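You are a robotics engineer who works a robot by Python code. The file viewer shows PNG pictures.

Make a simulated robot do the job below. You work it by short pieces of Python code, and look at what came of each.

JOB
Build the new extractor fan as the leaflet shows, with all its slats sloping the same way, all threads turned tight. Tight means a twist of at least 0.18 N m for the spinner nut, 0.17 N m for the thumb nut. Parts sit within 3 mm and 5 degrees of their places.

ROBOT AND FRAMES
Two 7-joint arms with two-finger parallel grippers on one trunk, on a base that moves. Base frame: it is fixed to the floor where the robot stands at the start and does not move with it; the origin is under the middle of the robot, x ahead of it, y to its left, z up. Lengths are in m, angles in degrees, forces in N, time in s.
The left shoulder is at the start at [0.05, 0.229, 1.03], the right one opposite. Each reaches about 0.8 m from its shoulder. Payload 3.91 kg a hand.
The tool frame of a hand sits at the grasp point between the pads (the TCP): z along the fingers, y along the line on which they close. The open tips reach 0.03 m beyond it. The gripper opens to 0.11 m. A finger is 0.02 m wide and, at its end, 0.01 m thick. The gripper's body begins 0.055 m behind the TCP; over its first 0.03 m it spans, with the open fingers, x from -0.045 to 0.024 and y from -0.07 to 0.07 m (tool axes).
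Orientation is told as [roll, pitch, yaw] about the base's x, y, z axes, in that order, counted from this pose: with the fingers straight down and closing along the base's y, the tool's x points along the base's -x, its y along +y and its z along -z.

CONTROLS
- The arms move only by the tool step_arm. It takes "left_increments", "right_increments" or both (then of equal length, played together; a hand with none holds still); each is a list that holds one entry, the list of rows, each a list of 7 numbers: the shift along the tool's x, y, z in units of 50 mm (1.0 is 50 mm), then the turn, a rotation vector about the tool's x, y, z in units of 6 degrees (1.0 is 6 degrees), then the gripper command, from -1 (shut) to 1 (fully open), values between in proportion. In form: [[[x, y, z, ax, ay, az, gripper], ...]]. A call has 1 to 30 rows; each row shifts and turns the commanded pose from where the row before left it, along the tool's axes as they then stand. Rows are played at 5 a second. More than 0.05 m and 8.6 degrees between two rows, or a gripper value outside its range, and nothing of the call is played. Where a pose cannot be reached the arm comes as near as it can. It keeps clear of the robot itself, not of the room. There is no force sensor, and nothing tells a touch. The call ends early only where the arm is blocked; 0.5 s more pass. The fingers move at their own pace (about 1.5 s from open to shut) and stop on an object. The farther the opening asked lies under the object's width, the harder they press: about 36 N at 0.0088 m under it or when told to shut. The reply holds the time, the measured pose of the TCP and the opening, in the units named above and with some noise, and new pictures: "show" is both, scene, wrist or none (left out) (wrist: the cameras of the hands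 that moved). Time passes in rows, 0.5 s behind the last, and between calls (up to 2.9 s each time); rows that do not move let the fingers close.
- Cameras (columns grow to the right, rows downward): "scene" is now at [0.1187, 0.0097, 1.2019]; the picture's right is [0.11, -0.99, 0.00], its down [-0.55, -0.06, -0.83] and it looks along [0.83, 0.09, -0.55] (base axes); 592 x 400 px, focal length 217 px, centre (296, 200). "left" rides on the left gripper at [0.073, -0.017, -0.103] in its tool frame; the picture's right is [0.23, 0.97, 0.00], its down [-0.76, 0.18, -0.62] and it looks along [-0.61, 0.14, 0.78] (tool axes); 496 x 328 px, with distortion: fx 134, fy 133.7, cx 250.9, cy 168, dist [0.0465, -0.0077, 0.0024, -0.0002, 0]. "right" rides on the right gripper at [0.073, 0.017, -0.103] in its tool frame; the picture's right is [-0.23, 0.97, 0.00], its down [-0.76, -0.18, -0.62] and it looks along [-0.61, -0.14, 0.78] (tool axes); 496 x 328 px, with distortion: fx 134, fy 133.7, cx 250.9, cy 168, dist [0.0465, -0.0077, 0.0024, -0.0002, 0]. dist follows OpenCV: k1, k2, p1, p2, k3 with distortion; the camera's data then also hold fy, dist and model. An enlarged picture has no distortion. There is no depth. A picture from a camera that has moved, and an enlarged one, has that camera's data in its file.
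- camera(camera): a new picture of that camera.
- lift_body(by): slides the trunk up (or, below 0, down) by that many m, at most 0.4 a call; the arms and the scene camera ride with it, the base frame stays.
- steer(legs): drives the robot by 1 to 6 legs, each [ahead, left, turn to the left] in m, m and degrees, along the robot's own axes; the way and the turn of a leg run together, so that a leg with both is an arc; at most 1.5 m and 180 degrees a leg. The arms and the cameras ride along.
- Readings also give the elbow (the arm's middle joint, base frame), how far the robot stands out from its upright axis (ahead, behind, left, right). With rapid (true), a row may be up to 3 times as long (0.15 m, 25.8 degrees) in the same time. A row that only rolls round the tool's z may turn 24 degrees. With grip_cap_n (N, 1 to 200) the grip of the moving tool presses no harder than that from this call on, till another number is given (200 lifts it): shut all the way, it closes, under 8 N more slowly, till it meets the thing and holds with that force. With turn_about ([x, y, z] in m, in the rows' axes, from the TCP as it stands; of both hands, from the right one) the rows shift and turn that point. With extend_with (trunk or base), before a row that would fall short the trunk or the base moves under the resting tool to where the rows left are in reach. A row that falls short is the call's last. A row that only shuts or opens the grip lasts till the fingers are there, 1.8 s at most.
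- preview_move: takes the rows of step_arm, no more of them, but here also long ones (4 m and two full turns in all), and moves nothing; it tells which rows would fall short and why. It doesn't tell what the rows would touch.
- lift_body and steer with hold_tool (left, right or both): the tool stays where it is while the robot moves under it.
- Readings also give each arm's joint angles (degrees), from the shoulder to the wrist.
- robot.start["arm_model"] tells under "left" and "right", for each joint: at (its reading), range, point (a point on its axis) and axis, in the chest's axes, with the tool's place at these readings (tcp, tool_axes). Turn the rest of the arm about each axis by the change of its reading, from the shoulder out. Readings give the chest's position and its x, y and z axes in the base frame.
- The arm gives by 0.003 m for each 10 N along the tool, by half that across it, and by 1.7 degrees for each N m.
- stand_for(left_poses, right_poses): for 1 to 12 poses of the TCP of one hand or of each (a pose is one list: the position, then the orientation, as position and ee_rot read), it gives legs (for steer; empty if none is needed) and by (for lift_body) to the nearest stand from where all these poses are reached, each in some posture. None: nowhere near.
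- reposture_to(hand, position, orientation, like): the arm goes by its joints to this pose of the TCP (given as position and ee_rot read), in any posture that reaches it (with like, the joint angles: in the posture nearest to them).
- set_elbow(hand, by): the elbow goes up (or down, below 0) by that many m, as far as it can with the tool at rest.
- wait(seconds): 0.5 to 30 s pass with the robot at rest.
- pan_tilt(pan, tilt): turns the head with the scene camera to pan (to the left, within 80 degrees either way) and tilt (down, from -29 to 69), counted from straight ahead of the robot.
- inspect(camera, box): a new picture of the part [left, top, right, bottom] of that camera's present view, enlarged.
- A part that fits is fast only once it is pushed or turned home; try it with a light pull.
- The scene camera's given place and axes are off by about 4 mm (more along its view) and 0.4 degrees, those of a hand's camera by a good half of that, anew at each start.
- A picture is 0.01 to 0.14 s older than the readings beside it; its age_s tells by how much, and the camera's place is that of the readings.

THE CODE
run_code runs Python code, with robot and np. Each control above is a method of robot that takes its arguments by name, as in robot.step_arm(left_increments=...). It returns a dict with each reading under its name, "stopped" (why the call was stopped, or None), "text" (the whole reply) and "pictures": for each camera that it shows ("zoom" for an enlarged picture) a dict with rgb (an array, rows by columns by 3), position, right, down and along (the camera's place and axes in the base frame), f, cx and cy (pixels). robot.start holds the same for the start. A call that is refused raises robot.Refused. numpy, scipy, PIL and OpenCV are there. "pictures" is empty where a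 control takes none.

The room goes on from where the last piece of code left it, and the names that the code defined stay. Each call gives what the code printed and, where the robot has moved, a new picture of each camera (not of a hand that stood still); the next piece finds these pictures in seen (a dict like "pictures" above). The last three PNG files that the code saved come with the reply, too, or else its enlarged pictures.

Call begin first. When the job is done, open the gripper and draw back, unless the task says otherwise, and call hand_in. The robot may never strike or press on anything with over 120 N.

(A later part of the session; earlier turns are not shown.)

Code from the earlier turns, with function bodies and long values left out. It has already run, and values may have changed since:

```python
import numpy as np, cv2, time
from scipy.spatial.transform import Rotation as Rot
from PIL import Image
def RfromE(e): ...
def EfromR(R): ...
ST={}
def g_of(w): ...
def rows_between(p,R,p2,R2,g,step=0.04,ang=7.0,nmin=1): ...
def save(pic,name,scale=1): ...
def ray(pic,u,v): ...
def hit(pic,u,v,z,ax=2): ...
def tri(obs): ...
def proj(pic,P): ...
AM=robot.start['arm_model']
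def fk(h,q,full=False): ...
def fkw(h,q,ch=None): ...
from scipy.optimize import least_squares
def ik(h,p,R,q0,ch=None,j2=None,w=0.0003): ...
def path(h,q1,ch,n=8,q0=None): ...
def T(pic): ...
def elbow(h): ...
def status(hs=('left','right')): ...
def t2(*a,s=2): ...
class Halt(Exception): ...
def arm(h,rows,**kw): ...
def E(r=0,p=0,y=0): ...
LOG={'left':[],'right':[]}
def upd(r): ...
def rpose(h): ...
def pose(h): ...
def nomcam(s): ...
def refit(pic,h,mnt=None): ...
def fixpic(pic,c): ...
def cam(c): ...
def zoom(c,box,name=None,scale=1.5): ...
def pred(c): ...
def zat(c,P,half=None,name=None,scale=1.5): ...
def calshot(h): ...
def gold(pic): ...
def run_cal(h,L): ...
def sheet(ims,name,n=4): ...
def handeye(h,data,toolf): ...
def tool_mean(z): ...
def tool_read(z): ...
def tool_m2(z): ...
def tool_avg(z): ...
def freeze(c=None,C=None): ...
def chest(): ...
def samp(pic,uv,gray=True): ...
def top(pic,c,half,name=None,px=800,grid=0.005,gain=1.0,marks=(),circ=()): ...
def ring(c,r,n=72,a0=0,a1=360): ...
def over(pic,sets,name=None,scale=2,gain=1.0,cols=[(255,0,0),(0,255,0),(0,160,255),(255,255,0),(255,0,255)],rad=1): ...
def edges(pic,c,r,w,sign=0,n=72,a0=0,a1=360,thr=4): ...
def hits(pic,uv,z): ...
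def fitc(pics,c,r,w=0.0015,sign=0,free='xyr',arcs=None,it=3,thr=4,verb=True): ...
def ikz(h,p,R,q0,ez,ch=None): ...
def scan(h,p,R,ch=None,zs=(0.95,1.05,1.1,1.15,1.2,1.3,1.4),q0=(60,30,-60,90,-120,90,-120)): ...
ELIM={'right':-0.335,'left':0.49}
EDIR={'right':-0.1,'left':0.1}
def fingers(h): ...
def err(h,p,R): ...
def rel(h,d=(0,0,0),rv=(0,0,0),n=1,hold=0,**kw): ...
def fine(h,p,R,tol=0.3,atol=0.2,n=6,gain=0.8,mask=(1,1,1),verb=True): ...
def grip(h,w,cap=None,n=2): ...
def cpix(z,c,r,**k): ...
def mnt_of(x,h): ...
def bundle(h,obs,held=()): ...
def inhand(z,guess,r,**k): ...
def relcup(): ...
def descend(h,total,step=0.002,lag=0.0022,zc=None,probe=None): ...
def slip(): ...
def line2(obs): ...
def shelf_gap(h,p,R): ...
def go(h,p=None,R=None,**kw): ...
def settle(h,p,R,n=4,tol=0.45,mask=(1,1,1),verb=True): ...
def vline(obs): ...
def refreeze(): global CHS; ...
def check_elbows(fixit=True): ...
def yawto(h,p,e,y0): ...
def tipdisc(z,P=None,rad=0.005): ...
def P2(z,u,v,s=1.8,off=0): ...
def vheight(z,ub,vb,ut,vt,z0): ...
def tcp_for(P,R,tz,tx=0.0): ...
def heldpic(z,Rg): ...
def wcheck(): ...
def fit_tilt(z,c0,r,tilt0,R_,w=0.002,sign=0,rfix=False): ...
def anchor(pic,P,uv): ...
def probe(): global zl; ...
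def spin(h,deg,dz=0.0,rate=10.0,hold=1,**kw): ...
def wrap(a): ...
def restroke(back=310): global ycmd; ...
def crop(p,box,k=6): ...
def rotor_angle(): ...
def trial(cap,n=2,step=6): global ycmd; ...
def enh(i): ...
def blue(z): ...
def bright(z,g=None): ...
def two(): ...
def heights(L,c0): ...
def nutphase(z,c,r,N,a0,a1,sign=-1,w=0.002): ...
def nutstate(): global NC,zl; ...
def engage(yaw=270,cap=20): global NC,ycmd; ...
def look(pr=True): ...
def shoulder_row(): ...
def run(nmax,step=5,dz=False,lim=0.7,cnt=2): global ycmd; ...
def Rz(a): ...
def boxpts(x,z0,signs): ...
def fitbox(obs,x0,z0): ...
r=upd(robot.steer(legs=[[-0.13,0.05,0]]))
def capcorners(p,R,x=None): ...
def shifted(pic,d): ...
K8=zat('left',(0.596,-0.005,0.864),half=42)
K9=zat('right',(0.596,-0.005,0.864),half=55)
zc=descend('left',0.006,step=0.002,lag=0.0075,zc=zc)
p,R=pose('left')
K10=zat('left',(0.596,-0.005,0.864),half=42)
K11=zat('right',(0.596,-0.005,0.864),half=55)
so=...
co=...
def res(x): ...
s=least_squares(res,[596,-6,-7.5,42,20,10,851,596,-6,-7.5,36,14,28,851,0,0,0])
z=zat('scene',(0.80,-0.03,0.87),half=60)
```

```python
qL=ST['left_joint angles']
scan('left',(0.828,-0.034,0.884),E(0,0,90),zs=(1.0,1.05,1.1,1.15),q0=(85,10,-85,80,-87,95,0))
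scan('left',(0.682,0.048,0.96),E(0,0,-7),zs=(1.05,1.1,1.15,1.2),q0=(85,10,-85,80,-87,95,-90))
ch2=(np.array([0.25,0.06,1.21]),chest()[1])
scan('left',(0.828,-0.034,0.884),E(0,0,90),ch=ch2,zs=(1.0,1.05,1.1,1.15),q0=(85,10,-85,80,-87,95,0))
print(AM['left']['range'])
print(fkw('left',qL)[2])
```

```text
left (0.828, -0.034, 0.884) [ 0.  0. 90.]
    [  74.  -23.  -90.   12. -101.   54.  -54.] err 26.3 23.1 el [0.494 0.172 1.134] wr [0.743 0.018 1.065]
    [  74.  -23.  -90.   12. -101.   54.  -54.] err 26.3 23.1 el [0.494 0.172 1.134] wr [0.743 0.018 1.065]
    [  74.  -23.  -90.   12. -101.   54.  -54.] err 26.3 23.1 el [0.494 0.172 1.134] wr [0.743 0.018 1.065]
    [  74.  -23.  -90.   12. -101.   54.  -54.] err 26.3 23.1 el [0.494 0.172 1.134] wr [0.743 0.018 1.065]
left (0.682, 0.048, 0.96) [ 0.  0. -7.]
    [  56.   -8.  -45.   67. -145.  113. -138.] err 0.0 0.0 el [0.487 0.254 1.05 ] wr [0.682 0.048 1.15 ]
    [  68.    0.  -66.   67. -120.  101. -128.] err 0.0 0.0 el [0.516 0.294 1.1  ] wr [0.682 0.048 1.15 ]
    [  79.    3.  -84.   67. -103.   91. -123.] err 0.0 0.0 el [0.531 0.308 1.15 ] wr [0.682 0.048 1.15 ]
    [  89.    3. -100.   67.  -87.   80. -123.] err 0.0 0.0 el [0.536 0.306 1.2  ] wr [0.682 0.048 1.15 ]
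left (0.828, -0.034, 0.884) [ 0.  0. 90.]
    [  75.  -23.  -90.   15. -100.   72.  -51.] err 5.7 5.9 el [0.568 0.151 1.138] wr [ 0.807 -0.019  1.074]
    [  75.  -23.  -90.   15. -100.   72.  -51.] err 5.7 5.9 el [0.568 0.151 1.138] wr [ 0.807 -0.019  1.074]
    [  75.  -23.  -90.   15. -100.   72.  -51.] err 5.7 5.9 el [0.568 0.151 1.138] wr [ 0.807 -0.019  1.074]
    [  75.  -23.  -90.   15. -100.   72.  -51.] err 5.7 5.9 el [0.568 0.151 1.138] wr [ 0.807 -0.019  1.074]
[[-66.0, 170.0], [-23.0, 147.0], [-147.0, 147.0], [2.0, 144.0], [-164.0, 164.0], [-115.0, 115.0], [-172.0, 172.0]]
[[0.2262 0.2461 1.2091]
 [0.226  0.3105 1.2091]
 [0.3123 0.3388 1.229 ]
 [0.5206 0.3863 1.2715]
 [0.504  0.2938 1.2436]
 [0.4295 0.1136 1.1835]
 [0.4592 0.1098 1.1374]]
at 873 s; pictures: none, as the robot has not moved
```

```python
for c in ([0.177,0.081,1.21],[0.24,0.10,1.21],[0.24,0.10,1.15]):
    ch2=(np.array(c),chest()[1]); print('== chest',c)
    scan('right',(0.828,-0.034,0.884),E(0,0,-90),ch=ch2,zs=(0.95,1.0,1.05,1.1),q0=(60,10,50,60,120,95,-60))
    scan('right',(0.682,0.048,0.99),E(0,0,-187),ch=ch2,zs=(1.0,1.1,1.2),q0=(60,10,50,60,120,95,30))
print(AM['right']['range'])
print(np.array([l[0] for l in LOG['right'][-400::12]]))
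```

```text
== chest [0.177, 0.081, 1.21]
right (0.828, -0.034, 0.884) [  0.   0. -90.]
    [ 74. -12.  29.   8. 149.  77. -81.] err 3.4 3.5 el [ 0.525 -0.091  1.141] wr [ 0.813 -0.037  1.074]
    [ 74. -12.  29.   8. 149.  77. -81.] err 3.4 3.5 el [ 0.525 -0.091  1.141] wr [ 0.813 -0.037  1.074]
    [ 74. -12.  29.   8. 149.  77. -81.] err 3.4 3.5 el [ 0.525 -0.091  1.141] wr [ 0.813 -0.037  1.074]
    [ 74. -12.  29.   8. 149.  77. -81.] err 3.4 3.5 el [ 0.525 -0.091  1.141] wr [ 0.813 -0.037  1.074]
right (0.682, 0.048, 0.99) [  0.   0. 173.]
    [ 84. -23.  14.   2. 164. 113.  30.] err 27.0 27.2 el [ 0.515 -0.03   1.197] wr [0.788 0.09  1.157]
    [ 84. -23.  14.   2. 164. 113.  30.] err 27.0 27.2 el [ 0.515 -0.03   1.197] wr [0.788 0.09  1.157]
    [ 84. -23.  14.   2. 164. 113.  30.] err 27.0 27.2 el [ 0.515 -0.03   1.197] wr [0.788 0.09  1.157]
== chest [0.24, 0.1, 1.21]
right (0.828, -0.034, 0.884) [  0.   0. -90.]
    [ 49. -15.   8.  54. 164. 102. -87.] err 0.0 0.0 el [ 0.531 -0.053  1.029] wr [ 0.828 -0.034  1.074]
    [ 49. -15.   8.  54. 164. 102. -87.] err 0.0 0.0 el [ 0.531 -0.053  1.029] wr [ 0.828 -0.034  1.074]
    [ 52. -23.  27.  54. 145.  98. -96.] err 0.0 0.0 el [ 0.529 -0.015  1.046] wr [ 0.828 -0.034  1.074]
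    [ 52. -23.  27.  54. 145.  98. -96.] err 0.0 0.0 el [ 0.529 -0.015  1.046] wr [ 0.828 -0.034  1.074]
right (0.682, 0.048, 0.99) [  0.   0. 173.]
    [ 89. -23. 147.  18.  41. 115.  21.] err 55.3 41.8 el [ 0.58  -0.017  1.188] wr [0.862 0.061 1.12 ]
    [ 89. -23. 147.  18.  41. 115.  21.] err 55.3 41.8 el [ 0.58  -0.017  1.188] wr [0.862 0.061 1.12 ]
    [ 89. -23. 147.  18.  41. 115.  21.] err 55.3 41.8 el [ 0.58  -0.017  1.188] wr [0.862 0.06  1.12 ]
== chest [0.24, 0.1, 1.15]
right (0.828, -0.034, 0.884) [  0.   0. -90.]
    [ 53. -15.   7.  59. 164. 111. -88.] err 0.0 0.0 el [ 0.541 -0.05   0.984] wr [ 0.828 -0.034  1.074]
    [ 55. -23.  23.  59. 147. 107. -96.] err 0.0 0.0 el [ 0.537 -0.014  1.   ] wr [ 0.828 -0.034  1.074]
    [ 55. -23.  23.  59. 147. 107. -96.] err 0.0 0.0 el [ 0.537 -0.014  1.   ] wr [ 0.828 -0.034  1.074]
    [ 55. -23.  23.  59. 147. 107. -96.] err 0.0 0.0 el [ 0.537 -0.014  1.   ] wr [ 0.828 -0.034  1.074]
right (0.682, 0.048, 0.99) [  0.   0. 173.]
    [102. -23. 147.  35.  51. 115.  10.] err 60.9 43.3 el [ 0.577 -0.017  1.194] wr [0.868 0.006 1.123]
    [102. -23. 147.  35.  51. 115.  10.] err 60.9 43.3 el [ 0.577 -0.017  1.194] wr [0.868 0.006 1.123]
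    [102. -23. 147.  35.  51. 115.  10.] err 60.9 43.3 el [ 0.577 -0.017  1.194] wr [0.868 0.006 1.123]
[[-66.0, 170.0], [-23.0, 147.0], [-147.0, 147.0], [2.0, 144.0], [-164.0, 164.0], [-115.0, 115.0], [-172.0, 172.0]]
[[  95.5   27.  -111.9   94.1  -86.5   70.3 -114.4]
 [  99.2   31.6 -115.2  112.5  -90.5   68.2   68.1]
 [  94.1   22.3 -106.1   90.   -81.7   66.2 -114.9]
 [  99.7   34.9 -118.2   87.8  -80.8   68.1  -41.1]
 [  39.8   34.9  -26.3   85.2 -134.2  109.   -71.1]
 [  40.6   38.1  -27.5   83.4 -131.9  107.  -100.2]
 [  35.3   36.6  -30.    76.5 -134.7   95.6  -75.5]
 [  58.1   19.6  -62.4   78.5 -122.5   97.5  -40.6]
 [  55.8   19.1  -64.5   75.2 -124.    92.7  -42. ]
 [  59.6   20.1  -62.1   79.9 -121.2   99.2  -40.3]
 [  67.4   22.7  -72.8   80.4 -111.9   94.2   10.7]
 [  70.6   34.7  -77.8   66.3 -104.8   84.3  -89.6]
 [  79.    27.   -76.9   37.9 -102.3   87.3 -150. ]
 [  71.5   22.6  -69.4   82.1 -108.9  100.3 -105.5]
 [  68.3   22.7  -71.6   80.7 -111.3   95.8 -106.4]
 [  75.8   26.4  -69.5   86.6 -103.9  102.5  -63.8]
 [  18.1   18.2   -1.3  139.9 -163.6  110.5 -164.2]
 [  17.2   18.2   -1.4  139.9 -163.8  109.6 -164.3]
 [  17.8   18.2   -1.4  139.9 -163.7  110.2 -164.2]
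 [  17.6   18.2   -1.4  139.9 -163.7  110.  -164.3]
 [  17.7   18.2   -1.4  139.9 -163.7  110.1 -164.2]
 [  33.7   32.3  -19.6  121.9 -148.8  115.3 -132.8]
 [  63.6   38.   -54.5   82.  -113.5  104.1  117.3]
 [  48.1   31.7  -35.9   58.9  -84.4   84.6   97.9]
 [  47.9   31.8  -35.1   59.6  -84.5   85.4   98.5]
 [  68.4   41.9  -63.8   92.6 -112.9  104.4  -54.5]
 [  22.8   39.5  -15.7  140.  -154.6  104.3 -137.6]]
at 873 s; pictures: none, as the robot has not moved
```

```python
for c in ([0.177,0.081,1.21],[0.24,0.10,1.21],[0.23,0.14,1.18]):
    ch2=(np.array(c),chest()[1]); print('== chest',c)
    scan('right',(0.828,-0.034,0.884),E(0,0,-90),ch=ch2,zs=(1.0,1.05,1.1),q0=(60,10,-50,60,-120,95,-50))
    scan('right',(0.682,0.048,0.99),E(0,0,-187),ch=ch2,zs=(1.0,1.1,1.2),q0=(60,10,-50,60,-120,95,30))
    scan('right',(0.682,0.048,0.955),E(0,0,-187),ch=ch2,zs=(1.0,1.1,1.2),q0=(60,10,-50,60,-120,95,30))
```

```text
== chest [0.177, 0.081, 1.21]
right (0.828, -0.034, 0.884) [  0.   0. -90.]
    [  76.   -7.  -79.    8. -105.   75.  -75.] err 3.4 3.5 el [ 0.525 -0.091  1.141] wr [ 0.813 -0.037  1.074]
    [  76.   -7.  -79.    8. -105.   75.  -75.] err 3.4 3.5 el [ 0.525 -0.091  1.141] wr [ 0.813 -0.037  1.074]
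    [  76.   -7.  -79.    8. -105.   75.  -75.] err 3.4 3.5 el [ 0.525 -0.091  1.141] wr [ 0.813 -0.037  1.074]
right (0.682, 0.048, 0.99) [  0.   0. 173.]
    [  60.    6.  -49.   79. -131.  115.   60.] err 0.0 0.0 el [ 0.502 -0.164  1.065] wr [0.682 0.048 1.18 ]
    [  67.   11.  -62.   79. -118.  107.   65.] err 0.0 0.0 el [ 0.515 -0.189  1.1  ] wr [0.682 0.048 1.18 ]
    [ 88.  16. -93.  79. -91.  86.  71.] err 0.0 0.0 el [ 0.532 -0.212  1.2  ] wr [0.682 0.048 1.18 ]
right (0.682, 0.048, 0.955) [  0.   0. 173.]
    [  52.    2.  -43.   78. -142.  115.   54.] err 0.0 0.0 el [ 0.483 -0.147  1.032] wr [0.682 0.048 1.145]
    [  68.   13.  -69.   78. -115.  100.   66.] err 0.0 0.0 el [ 0.514 -0.197  1.1  ] wr [0.682 0.048 1.145]
    [  89.   15. -100.   78.  -89.   79.   70.] err 0.0 0.0 el [ 0.533 -0.207  1.2  ] wr [0.682 0.048 1.145]
== chest [0.24, 0.1, 1.21]
right (0.828, -0.034, 0.884) [  0.   0. -90.]
    [  51.   -1.  -21.   54. -164.  102.  -73.] err 0.0 0.0 el [ 0.543 -0.118  1.029] wr [ 0.828 -0.034  1.074]
    [  56.    8.  -41.   54. -142.   98.  -63.] err 0.0 0.0 el [ 0.555 -0.158  1.05 ] wr [ 0.828 -0.034  1.074]
    [  68.   16.  -71.   54. -114.   87.  -54.] err 0.0 0.0 el [ 0.574 -0.193  1.1  ] wr [ 0.828 -0.034  1.074]
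right (0.682, 0.048, 0.99) [  0.   0. 173.]
    [  59.   16.  -56.   98. -119.  115.   73.] err 0.0 0.0 el [ 0.555 -0.198  1.062] wr [0.682 0.048 1.18 ]
    [  67.   20.  -67.   98. -110.  107.   77.] err 0.0 0.0 el [ 0.567 -0.218  1.1  ] wr [0.682 0.048 1.18 ]
    [ 88.  24. -93.  98. -92.  86.  81.] err 0.0 0.0 el [ 0.582 -0.235  1.2  ] wr [0.682 0.048 1.18 ]
right (0.682, 0.048, 0.955) [  0.   0. 173.]
    [  51.   14.  -53.   97. -128.  115.   69.] err 0.0 0.0 el [ 0.536 -0.188  1.029] wr [0.682 0.048 1.145]
    [  67.   22.  -73.   97. -111.  100.   77.] err 0.0 0.0 el [ 0.565 -0.225  1.1  ] wr [0.682 0.048 1.145]
    [  89.   23. -100.   97.  -93.   80.   81.] err 0.0 0.0 el [ 0.584 -0.231  1.2  ] wr [0.682 0.048 1.145]
== chest [0.23, 0.14, 1.18]
right (0.828, -0.034, 0.884) [  0.   0. -90.]
    [  53.    3.  -17.   55. -164.  106.  -77.] err 0.0 0.0 el [ 0.541 -0.096  1.01 ] wr [ 0.828 -0.034  1.074]
    [  62.   16.  -50.   55. -130.   97.  -63.] err 0.0 0.0 el [ 0.555 -0.157  1.05 ] wr [ 0.828 -0.034  1.074]
    [  74.   21.  -78.   55. -106.   86.  -57.] err 0.0 0.0 el [ 0.567 -0.18   1.1  ] wr [ 0.828 -0.034  1.074]
right (0.682, 0.048, 0.99) [  0.   0. 173.]
    [  64.   23.  -56.  100. -112.  115.   72.] err 0.0 0.0 el [ 0.548 -0.193  1.06 ] wr [0.682 0.048 1.18 ]
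    [  72.   27.  -67.  100. -104.  106.   75.] err 0.0 0.0 el [ 0.554 -0.212  1.1  ] wr [0.682 0.048 1.18 ]
    [ 95.  30. -96. 100. -87.  86.  77.] err 0.0 0.0 el [ 0.559 -0.226  1.2  ] wr [0.682 0.048 1.18 ]
right (0.682, 0.048, 0.955) [  0.   0. 173.]
    [  56.   21.  -53.   99. -120.  115.   68.] err 0.0 0.0 el [ 0.533 -0.185  1.027] wr [0.682 0.048 1.145]
    [  72.   28.  -74.   99. -104.  100.   75.] err 0.0 0.0 el [ 0.551 -0.219  1.1  ] wr [0.682 0.048 1.145]
    [  95.   29. -103.   99.  -87.   79.   77.] err 0.0 0.0 el [ 0.561 -0.222  1.2  ] wr [0.682 0.048 1.145]
at 873 s; pictures: none, as the robot has not moved
```

```python
go('left',(0.53,0.22,1.04),E(0,-35,-15))
go('right',(0.60,-0.17,1.03),E(0,-20,-50)); status()
r=upd(robot.steer(legs=[[0.055,0.01,0]])); print(r['stopped'])
upd(robot.wait(seconds=1)); refreeze(); status()
```

```text
['left hand out of reach, approached as far as the arm can: row 4 (row 4: joint 4 at its end (1 is at the shoulder); short by 0.017 m and 1.0 degrees)']
['left hand out of reach, approached as far as the arm can: row 1 (row 1: joint 4 at its end (1 is at the shoulder); short by 0.024 m and 1.0 degrees)']
left [0.531  0.18   1.0325] [  0.1 -34.3 -12.9] open 0.0462 J [106.4, 38.2, -110.7, 143.7, -126.0, 76.7, -80.4] el [0.468 0.49  1.274]
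right [ 0.6027 -0.1771  1.0186] [  1.  -22.3 -39.8] open 0.0303 J [49.1, 48.6, -44.9, 124.7, -130.2, 115.5, -88.2] el [ 0.4  -0.37  1.08]
chest [0.1767 0.0814 1.2093] hd 8.7 out [0.461, 0.295, 0.473, 0.523] t 878.2
Traceback (most recent call last):
  File "code135", line 2, in <module>
    go('right',(0.60,-0.17,1.03),E(0,-20,-50)); status()
    ~~^^^^^^^^^^^^^^^^^^^^^^^^^^^^^^^^^^^^^^^^
  File "code55", line 9, in check_elbows
    status(); raise Halt('elbow near wall')
              ^^^^^^^^^^^^^^^^^^^^^^^^^^^^^
Halt: elbow near wall
at 878 s; pictures: scene, right, left
```

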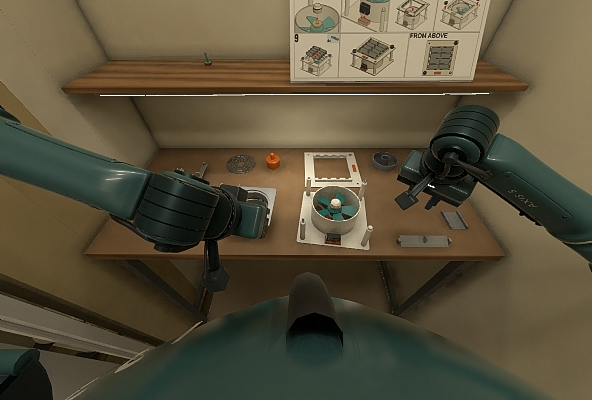

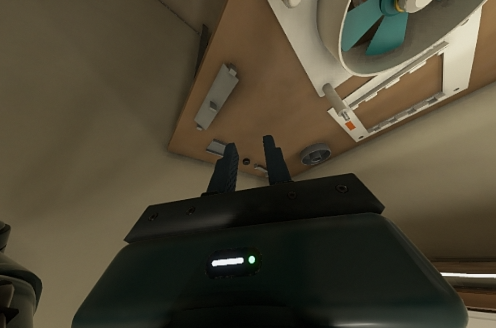

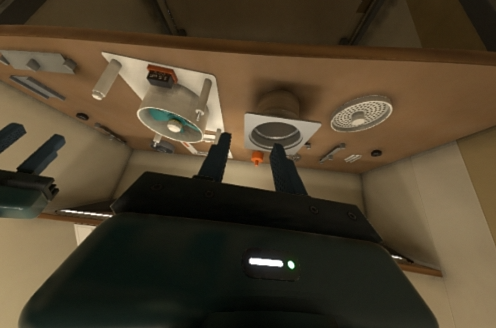

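```python
go('right',(0.66,-0.09,1.02),E(0,-20,-42),chk=False,chunk=2); status(('right',))
go('left',(0.57,0.22,1.04),E(0,-15,-10)); status()
```

```text
right [ 0.6588 -0.0899  1.0231] [  0.1 -20.3 -41.8] open 0.0303 J [71.0, 34.8, -68.0, 106.9, -122.5, 110.3, -76.7] el [ 0.484 -0.31   1.13 ]
chest [0.1767 0.0814 1.2091] hd 8.7 out [0.521, 0.295, 0.473, 0.458] t 880.0
left [0.5693 0.2211 1.0371] [ -0.3 -15.2 -10. ] open 0.0462 J [82.9, 46.2, -79.9, 127.6, -105.1, 91.5, -110.4] el [0.449 0.524 1.187]
right [ 0.6583 -0.0894  1.0223] [ -0.1 -20.2 -41.6] open 0.0303 J [71.4, 34.9, -68.7, 106.9, -122.1, 109.9, -76.5] el [ 0.481 -0.307  1.132]
chest [0.1767 0.0814 1.2094] hd 8.7 out [0.521, 0.295, 0.502, 0.458] t 882.6
at 883 s; pictures: scene, right, left
```

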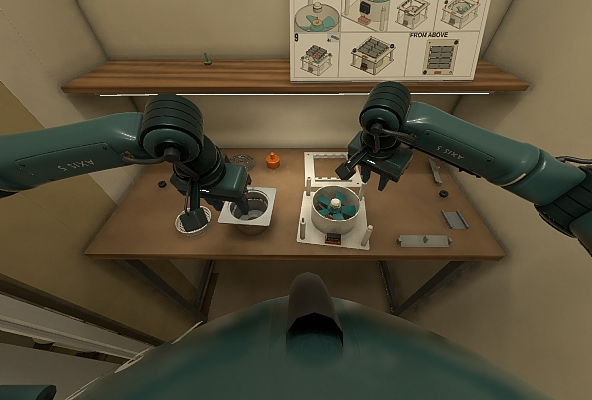

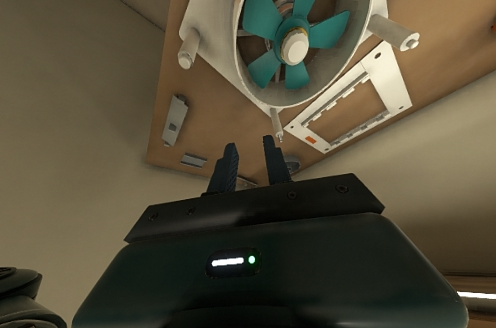

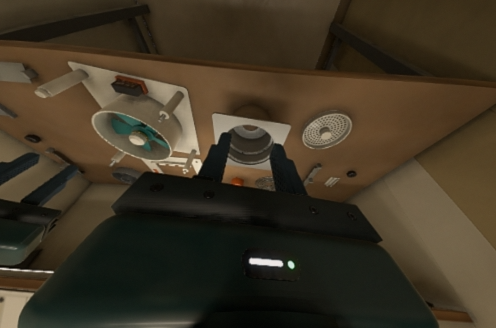

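```python
r=upd(robot.steer(legs=[[0.055,0.0,0]])); print(r['stopped'])
upd(robot.wait(seconds=1)); refreeze(); status()
ELIM['left']=0.53
def check_elbows(fixit=True):
    for h,s in(('right',-1),('left',1)):
        if fixit and s*elbow(h)[1]>s*ELIM[h]:
            try: upd(robot.set_elbow(hand=h,by=EDIR[h]))
            except robot.Refused as e: print('set_elbow refused',e)
    if elbow('right')[1]<-0.365 or elbow('left')[1]>0.545:
        status(); raise Halt('elbow near wall')
go('right',(0.73,-0.034,0.985),E(0,0,-90),w=0.04); status()
R1=cam('right'); save(R1,'a.png',2)
```

```text
None
left [0.6241 0.2208 1.0368] [ -0.3 -15.2 -10.1] open 0.0462 J [83.0, 46.3, -79.9, 127.6, -105.0, 91.4, -110.4] el [0.507 0.52  1.187]
right [ 0.7124 -0.09    1.0215] [ -0.1 -20.2 -41.7] open 0.0303 J [71.4, 34.9, -68.7, 106.9, -122.1, 109.9, -76.5] el [ 0.534 -0.309  1.13 ]
chest [0.2311 0.0815 1.2086] hd 8.3 out [0.521, 0.295, 0.502, 0.458] t 884.8
left [0.6242 0.2209 1.0374] [ -0.3 -15.2 -10.1] open 0.0462 J [82.7, 46.3, -80.2, 127.6, -105.5, 91.2, -110.4] el [0.508 0.522 1.185]
right [ 0.7298 -0.0331  0.9845] [ -0.    0.1 -90. ] open 0.0402 J [73.3, 27.8, -73.1, 88.7, -105.0, 98.2, -32.3] el [ 0.556 -0.273  1.137]
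chest [0.2311 0.0815 1.2121] hd 8.3 out [0.554, 0.295, 0.502, 0.425] t 888.6
at 889 s; pictures: scene, right, left, a.png
```

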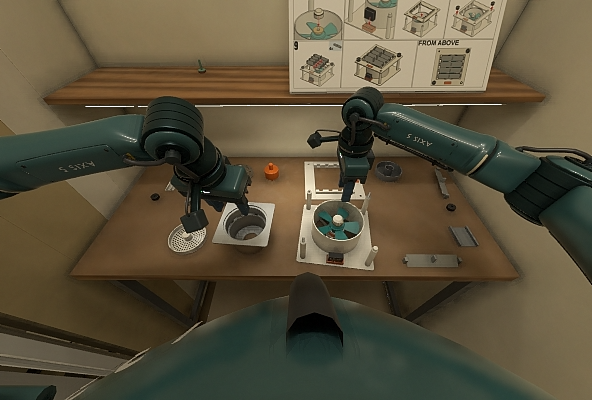

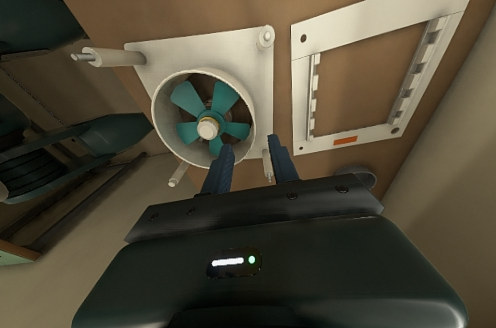

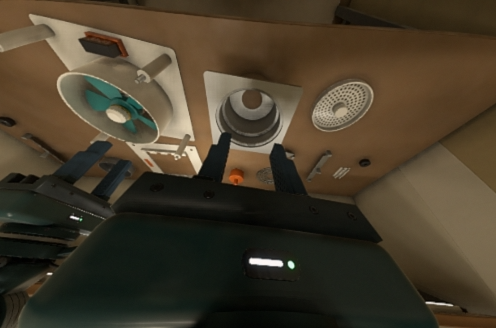

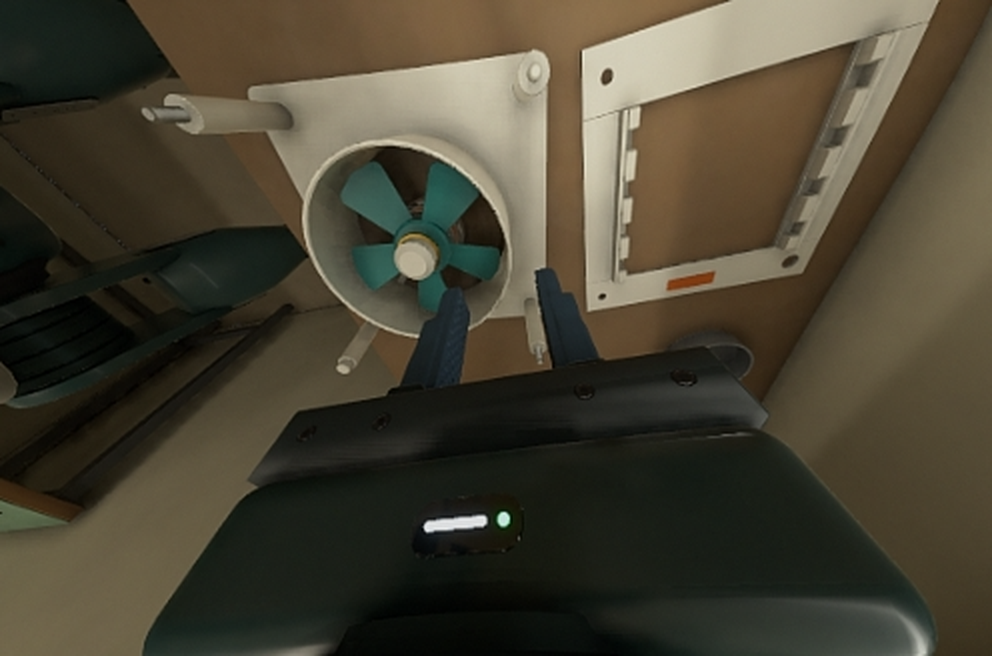

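```python
F1=zat('right',(0.86,-0.034,0.855),half=95); 
top(F1,(0.86,-0.034,0.854),0.11,'a.png',px=1000,grid=0.02)
F1r=zat('right',(0.828,-0.034,0.86),half=60); save(F1r,'b.png',2)
HC=np.array([0.5946,-0.0066,0])+Rz(-7.25)@[0.08,0,0]; print(HC)
def posts(HC,yaw): return {k:HC+Rz(yaw)@[a*0.08,b*0.08,0] for k,(a,b) in dict(FL=(-1,1),FR=(-1,-1),BL=(1,1),BR=(1,-1)).items()}
PP=posts(HC,-7.25); print(PP)
PA={k:zat('right',P+[0,0,0.928],half=42) for k,P in PP.items()}
Image.fromarray(np.vstack([np.hstack([PA['FL']['rgb'],PA['BL']['rgb']]),np.hstack([PA['FR']['rgb'],PA['BR']['rgb']])])).save('c.png')
```

```text
[ 0.674  -0.0167  0.    ]
{'FL': array([0.6047, 0.0728, 0.    ]), 'FR': array([ 0.5845, -0.086 ,  0.    ]), 'BL': array([0.7634, 0.0526, 0.    ]), 'BR': array([ 0.7432, -0.1062,  0.    ])}
at 889 s; pictures: a.png, b.png, c.png
```

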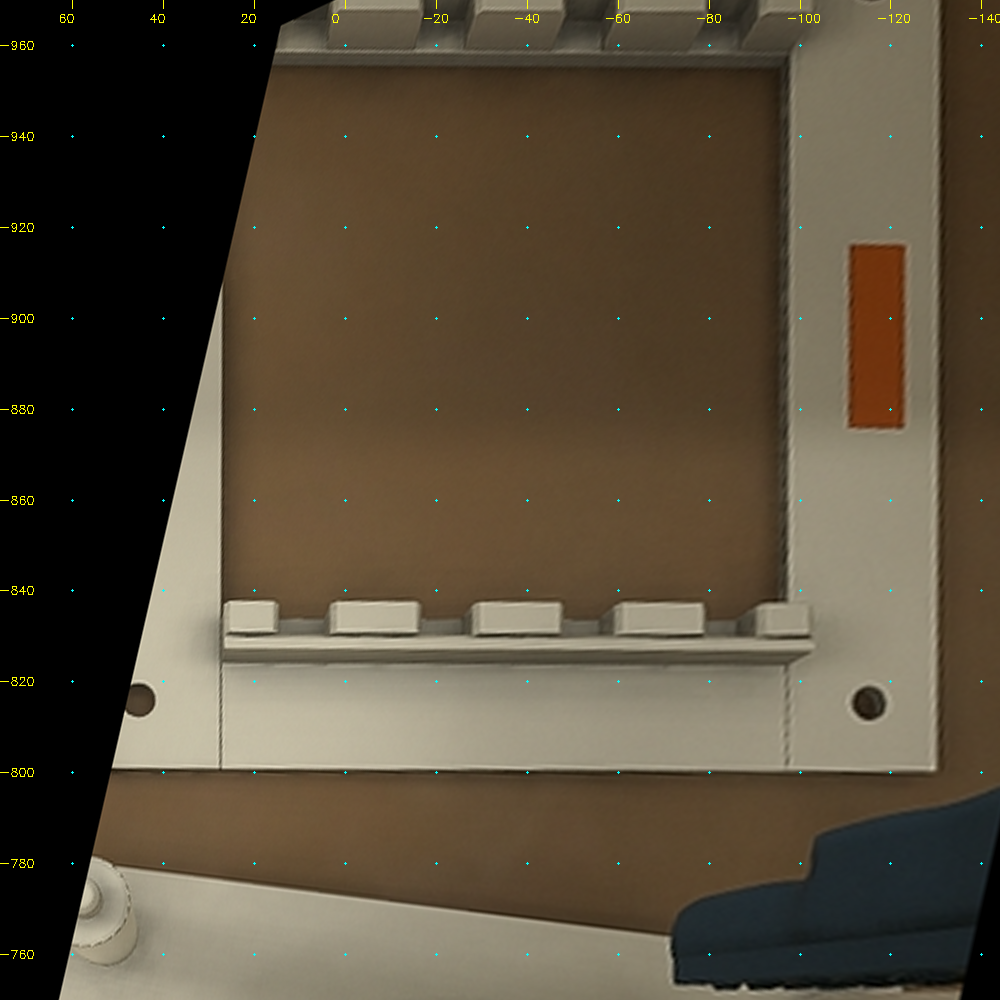

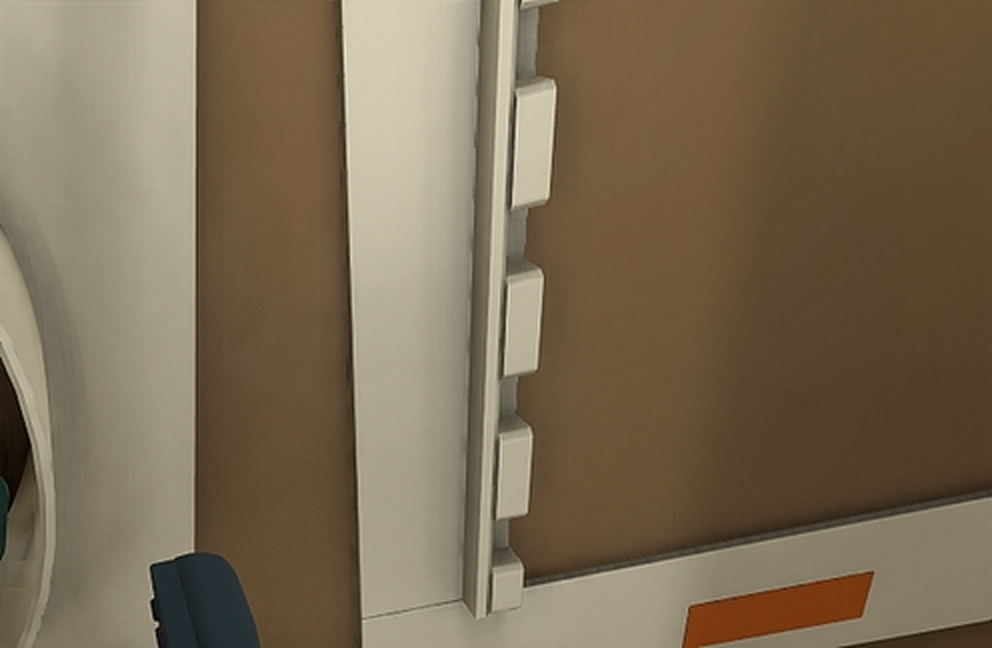

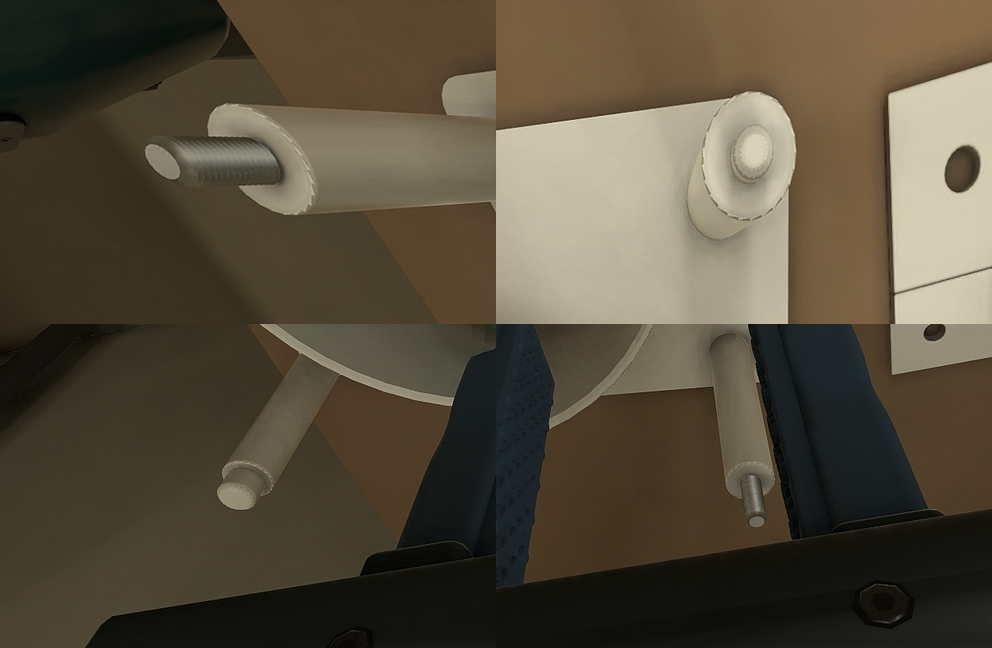

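```python
def shelf_gap(h,p,R):
    p=np.array(p);out=[];tl=np.sqrt(max(0,1-R[2,2]**2))
    for i,(c,rad) in enumerate(((p-R[:,2]*0.19,0.052),(p+R@[0.073,0,-0.103],0.035),(p+R@[-0.01,0.05,-0.09],0.04),(p+R@[-0.01,-0.05,-0.09],0.04))):
        for u0,z0,z1 in((0.818,1.138,1.5),(0.832,1.125,1.2)):
            g=np.hypot(max(u0-c[0],0),max(z0-c[2],c[2]-z1,0))-rad
            if i==0: g=max(g,z0-(c[2]+0.036+0.04*tl))
            out.append(g)
    return min(out)
def Ry(a): return Rot.from_euler('y',a,degrees=True).as_matrix()
def Rx(a): return Rot.from_euler('x',a,degrees=True).as_matrix()
RF=E(0,0,-90)
for p,t in(((0.79,-0.035,0.94),15),((0.822,-0.035,0.905),15),((0.829,-0.035,0.895),6),((0.829,-0.035,0.887),0)):
    print(p,t,shelf_gap('right',p,Ry(-t)@RF).round(4))
go('right',(0.79,-0.035,0.94),Ry(-15)@RF,w=0.034); 
upd(robot.set_elbow(hand='right',by=-0.05)); status(('right',))
go('right',(0.820,-0.035,0.905),Ry(-15)@RF,step=0.015); status(('right',))
z=zat('scene',(0.80,-0.035,1.0),half=130); save(z,'a.png',2)
F2=zat('right',(0.828,-0.034,0.86),half=70); save(F2,'b.png',2)
```

```text
(0.79, -0.035, 0.94) 15 0.0265
(0.822, -0.035, 0.905) 15 0.015
(0.829, -0.035, 0.895) 6 0.0009
(0.829, -0.035, 0.887) 0 0.012
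right [ 0.7897 -0.0376  0.9415] [ 14.9   0.1 -89.9] open 0.0341 J [61.0, 23.9, -61.7, 84.2, -129.8, 91.6, -40.5] el [ 0.54  -0.256  1.075]
chest [0.2311 0.0815 1.2082] hd 8.3 out [0.599, 0.295, 0.503, 0.411] t 890.4
right [ 0.8203 -0.0348  0.9049] [ 15.   -0.1 -90. ] open 0.0341 J [61.0, 19.5, -63.7, 72.1, -131.4, 84.6, -45.1] el [ 0.547 -0.235  1.072]
chest [0.2311 0.0815 1.2083] hd 8.3 out [0.629, 0.295, 0.502, 0.389] t 891.5
at 891 s; pictures: scene, right, a.png, b.png
```

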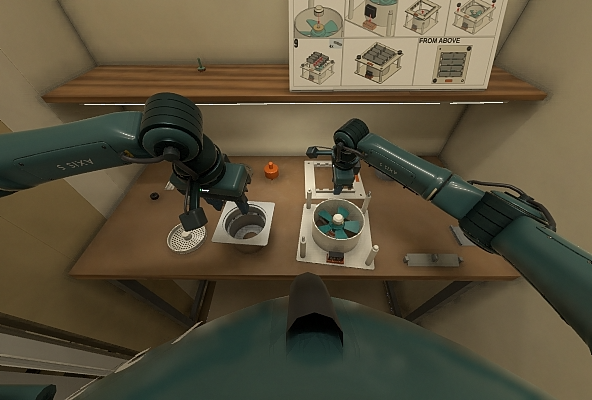

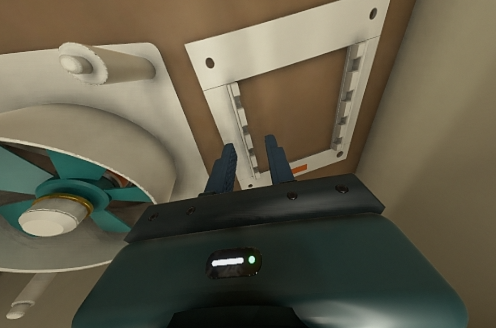

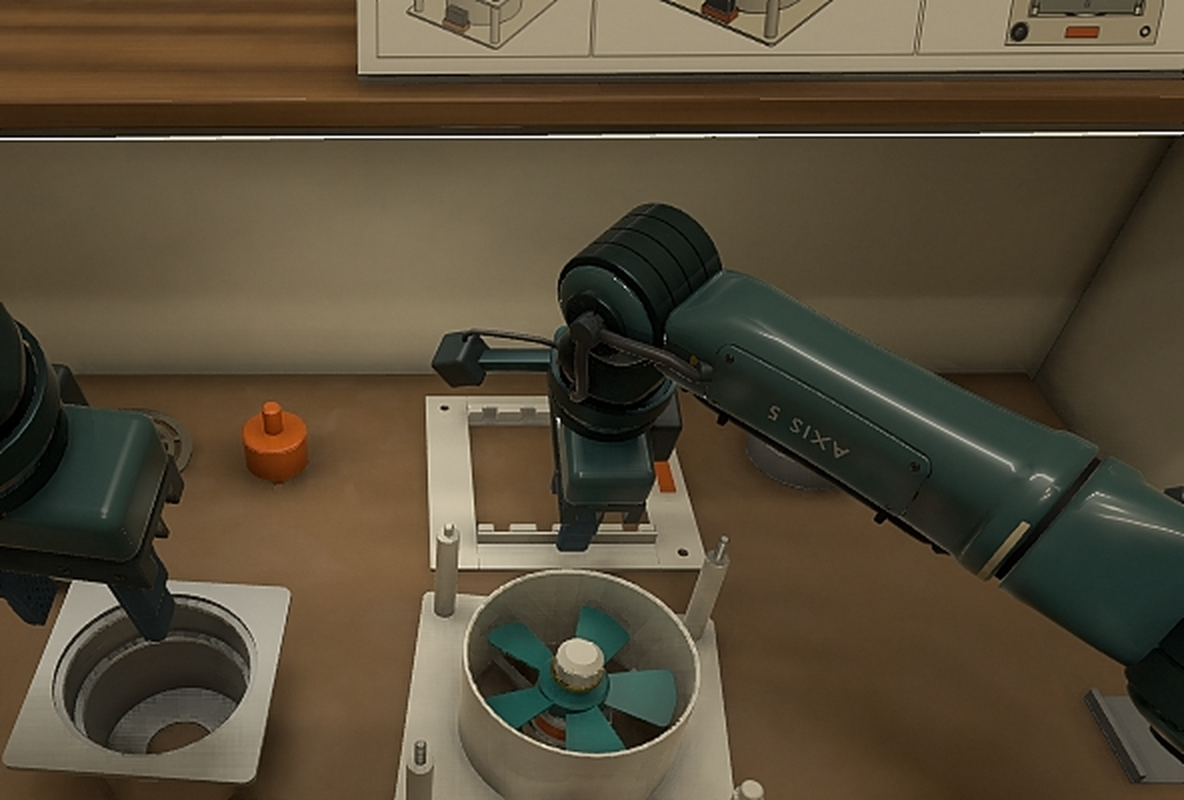

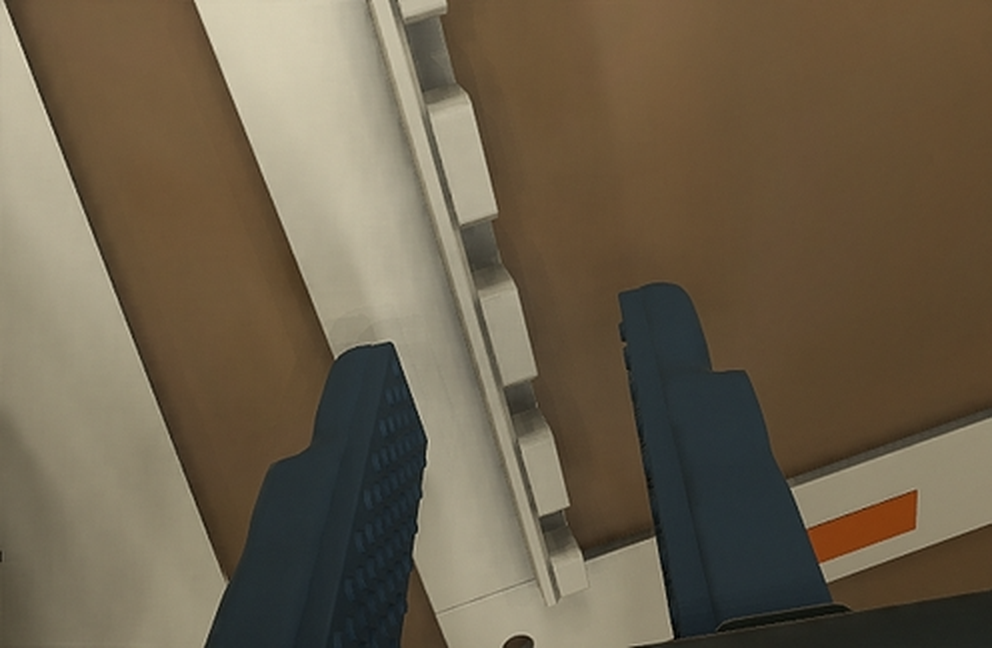

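```python
FH={'nl':(0.8155,0.045),'nr':(0.8155,-0.115),'fl':(0.9755,0.045),'fr':(0.9755,-0.115)}
ZH={k:zat('right',(*P,0.855),half=42) for k,P in FH.items()}
ims=[];HO={}
for zz in (0.854,0.856):
  for k,P in FH.items():
    try:
        c,r=fitc([ZH[k]],(*P,zz),0.0035 if k!='fr' else 0.0055,w=0.003,sign=1); HO[k]=c
    except Exception as e: print(k,e)
  print(zz,[np.linalg.norm(HO[a]-HO[b]).round(4) for a,b in(('nl','nr'),('nl','fl'),('fl','fr'),('nr','fr'))])
ims=[over(ZH[k],[ring(HO[k],0.0035 if k!='fr' else 0.0055,24)],None,1) for k in FH]
Image.fromarray(np.vstack([np.hstack(ims[:2]),np.hstack(ims[2:])])).save('a.png')
top(F2,(0.83,-0.035,0.865),0.04,'b.png',px=800,grid=0.005);
```

```text
circle mm [815.09  44.76 854.     3.68] n [72] mad 0.017
circle mm [ 814.52 -116.85  854.      3.75] n [72] mad 0.025
circle mm [976.14  44.15 854.     3.67] n [72] mad 0.044
circle mm [ 975.96 -117.3   854.      6.01] n [72] mad 0.04
0.854 [np.float64(0.1616), np.float64(0.1611), np.float64(0.1615), np.float64(0.1614)]
circle mm [815.02  44.7  856.     3.63] n [72] mad 0.017
circle mm [ 814.46 -114.86  856.      3.7 ] n [72] mad 0.021
circle mm [974.03  44.1  856.     3.63] n [72] mad 0.041
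circle mm [ 973.85 -115.31  856.      5.94] n [72] mad 0.04
0.856 [np.float64(0.1596), np.float64(0.159), np.float64(0.1594), np.float64(0.1594)]
at 891 s; pictures: a.png, b.png
```

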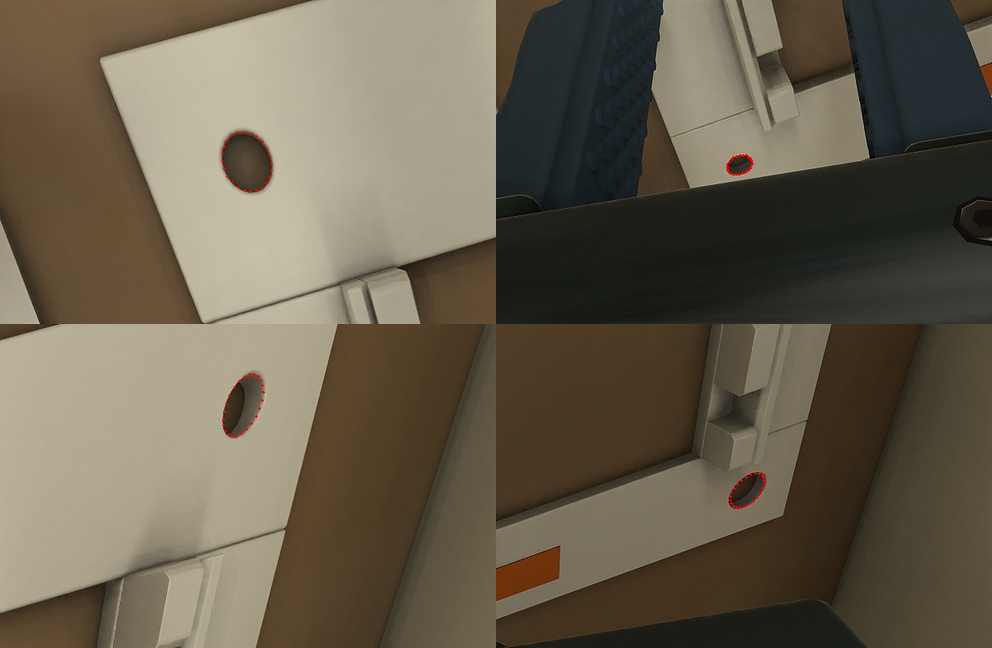

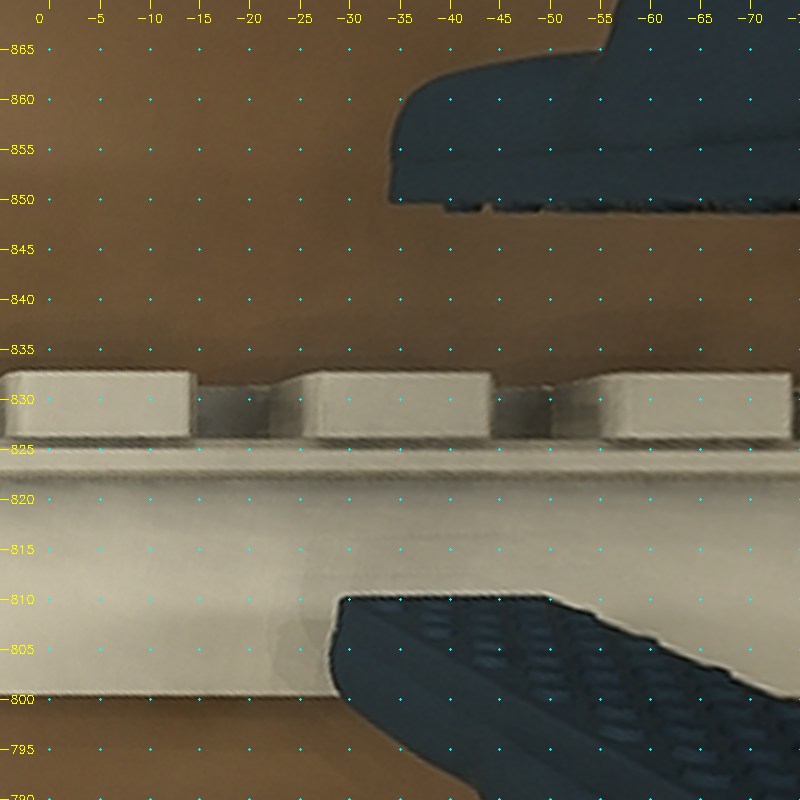

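```python
RF=E(0,0,-90.2)
go('right',(0.8235,-0.0355,0.894),Ry(-9)@RF,w=0.026,step=0.008,ang=3)
go('right',(0.8277,-0.0355,0.8895),RF,step=0.005,ang=3)
settle('right',(0.8277,-0.0355,0.8895),RF,n=3); status(('right',))
zc=descend('right',0.006,step=0.001,lag=0.0012)
F3=zat('right',(0.828,-0.035,0.86),half=42); save(F3,'a.png',2)
z=zat('scene',(0.82,-0.035,1.08),half=60); save(z,'b.png',1.5)
```

```text
Traceback (most recent call last):
  File "code141", line 3, in <module>
    go('right',(0.8277,-0.0355,0.8895),RF,step=0.005,ang=3)
    ~~^^^^^^^^^^^^^^^^^^^^^^^^^^^^^^^^^^^^^^^^^^^^^^^^^^^^^
Halt: shelf gap 0.002
at 892 s; pictures: scene, right
```

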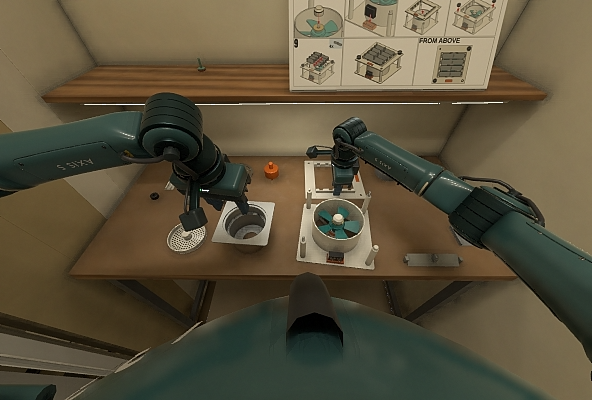

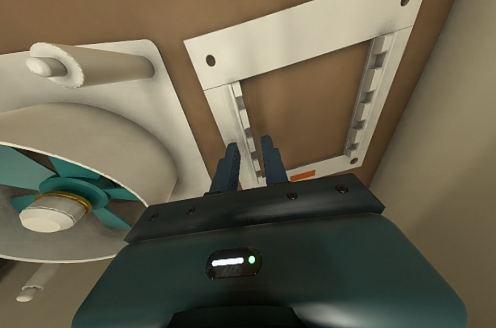

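```python
status(('right',))
go('right',(0.8235,-0.0355,0.8903),Ry(-8)@RF,step=0.008,ang=3)
go('right',(0.8277,-0.0355,0.8885),RF,step=0.005,ang=3)
settle('right',(0.8277,-0.0355,0.8885),RF,n=3); status(('right',))
zc=descend('right',0.005,step=0.001,lag=0.0012)
F3=zat('right',(0.828,-0.035,0.86),half=42); save(F3,'a.png',2)
z=zat('scene',(0.82,-0.035,1.08),half=60); save(z,'b.png',1.5)
```

```text
right [ 0.823  -0.0354  0.8949] [  9.3  -0.1 -90.4] open 0.0265 J [62.3, 16.4, -63.4, 64.2, -127.8, 86.3, -48.9] el [ 0.552 -0.218  1.077]
chest [0.2311 0.0815 1.2083] hd 8.3 out [0.638, 0.295, 0.502, 0.374] t 892.2
settle 0 [ 0.05 -0.11 -0.09] [ 0.03  0.03 -0.26]
right [ 0.8277 -0.0354  0.8886] [  0.   -0.  -89.9] open 0.0265 J [65.8, 10.1, -62.9, 48.6, -122.4, 89.8, -57.2] el [ 0.566 -0.184  1.092]
chest [0.2311 0.0815 1.2083] hd 8.3 out [0.652, 0.295, 0.502, 0.34] t 893.7
cmd 887.6 [827.7 -35.9 887. ] [  0.1  -0.1 -90. ] lag -0.6 0.0265 
cmd 886.6 [828.8 -35.6 885.9] [  0.1  -0.1 -89.9] lag -0.7 0.0265 
cmd 885.6 [828.6 -35.9 884.7] [  0.1  -0.1 -89.9] lag -0.9 0.0265 
cmd 884.6 [828.7 -35.2 884.6] [  0.1  -0.  -89.9] lag -0.0 0.0263 
cmd 883.6 [829.1 -36.  883.5] [  0.1  -0.1 -90. ] lag -0.1 0.0263
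at 897 s; pictures: scene, right, a.png, b.png
```

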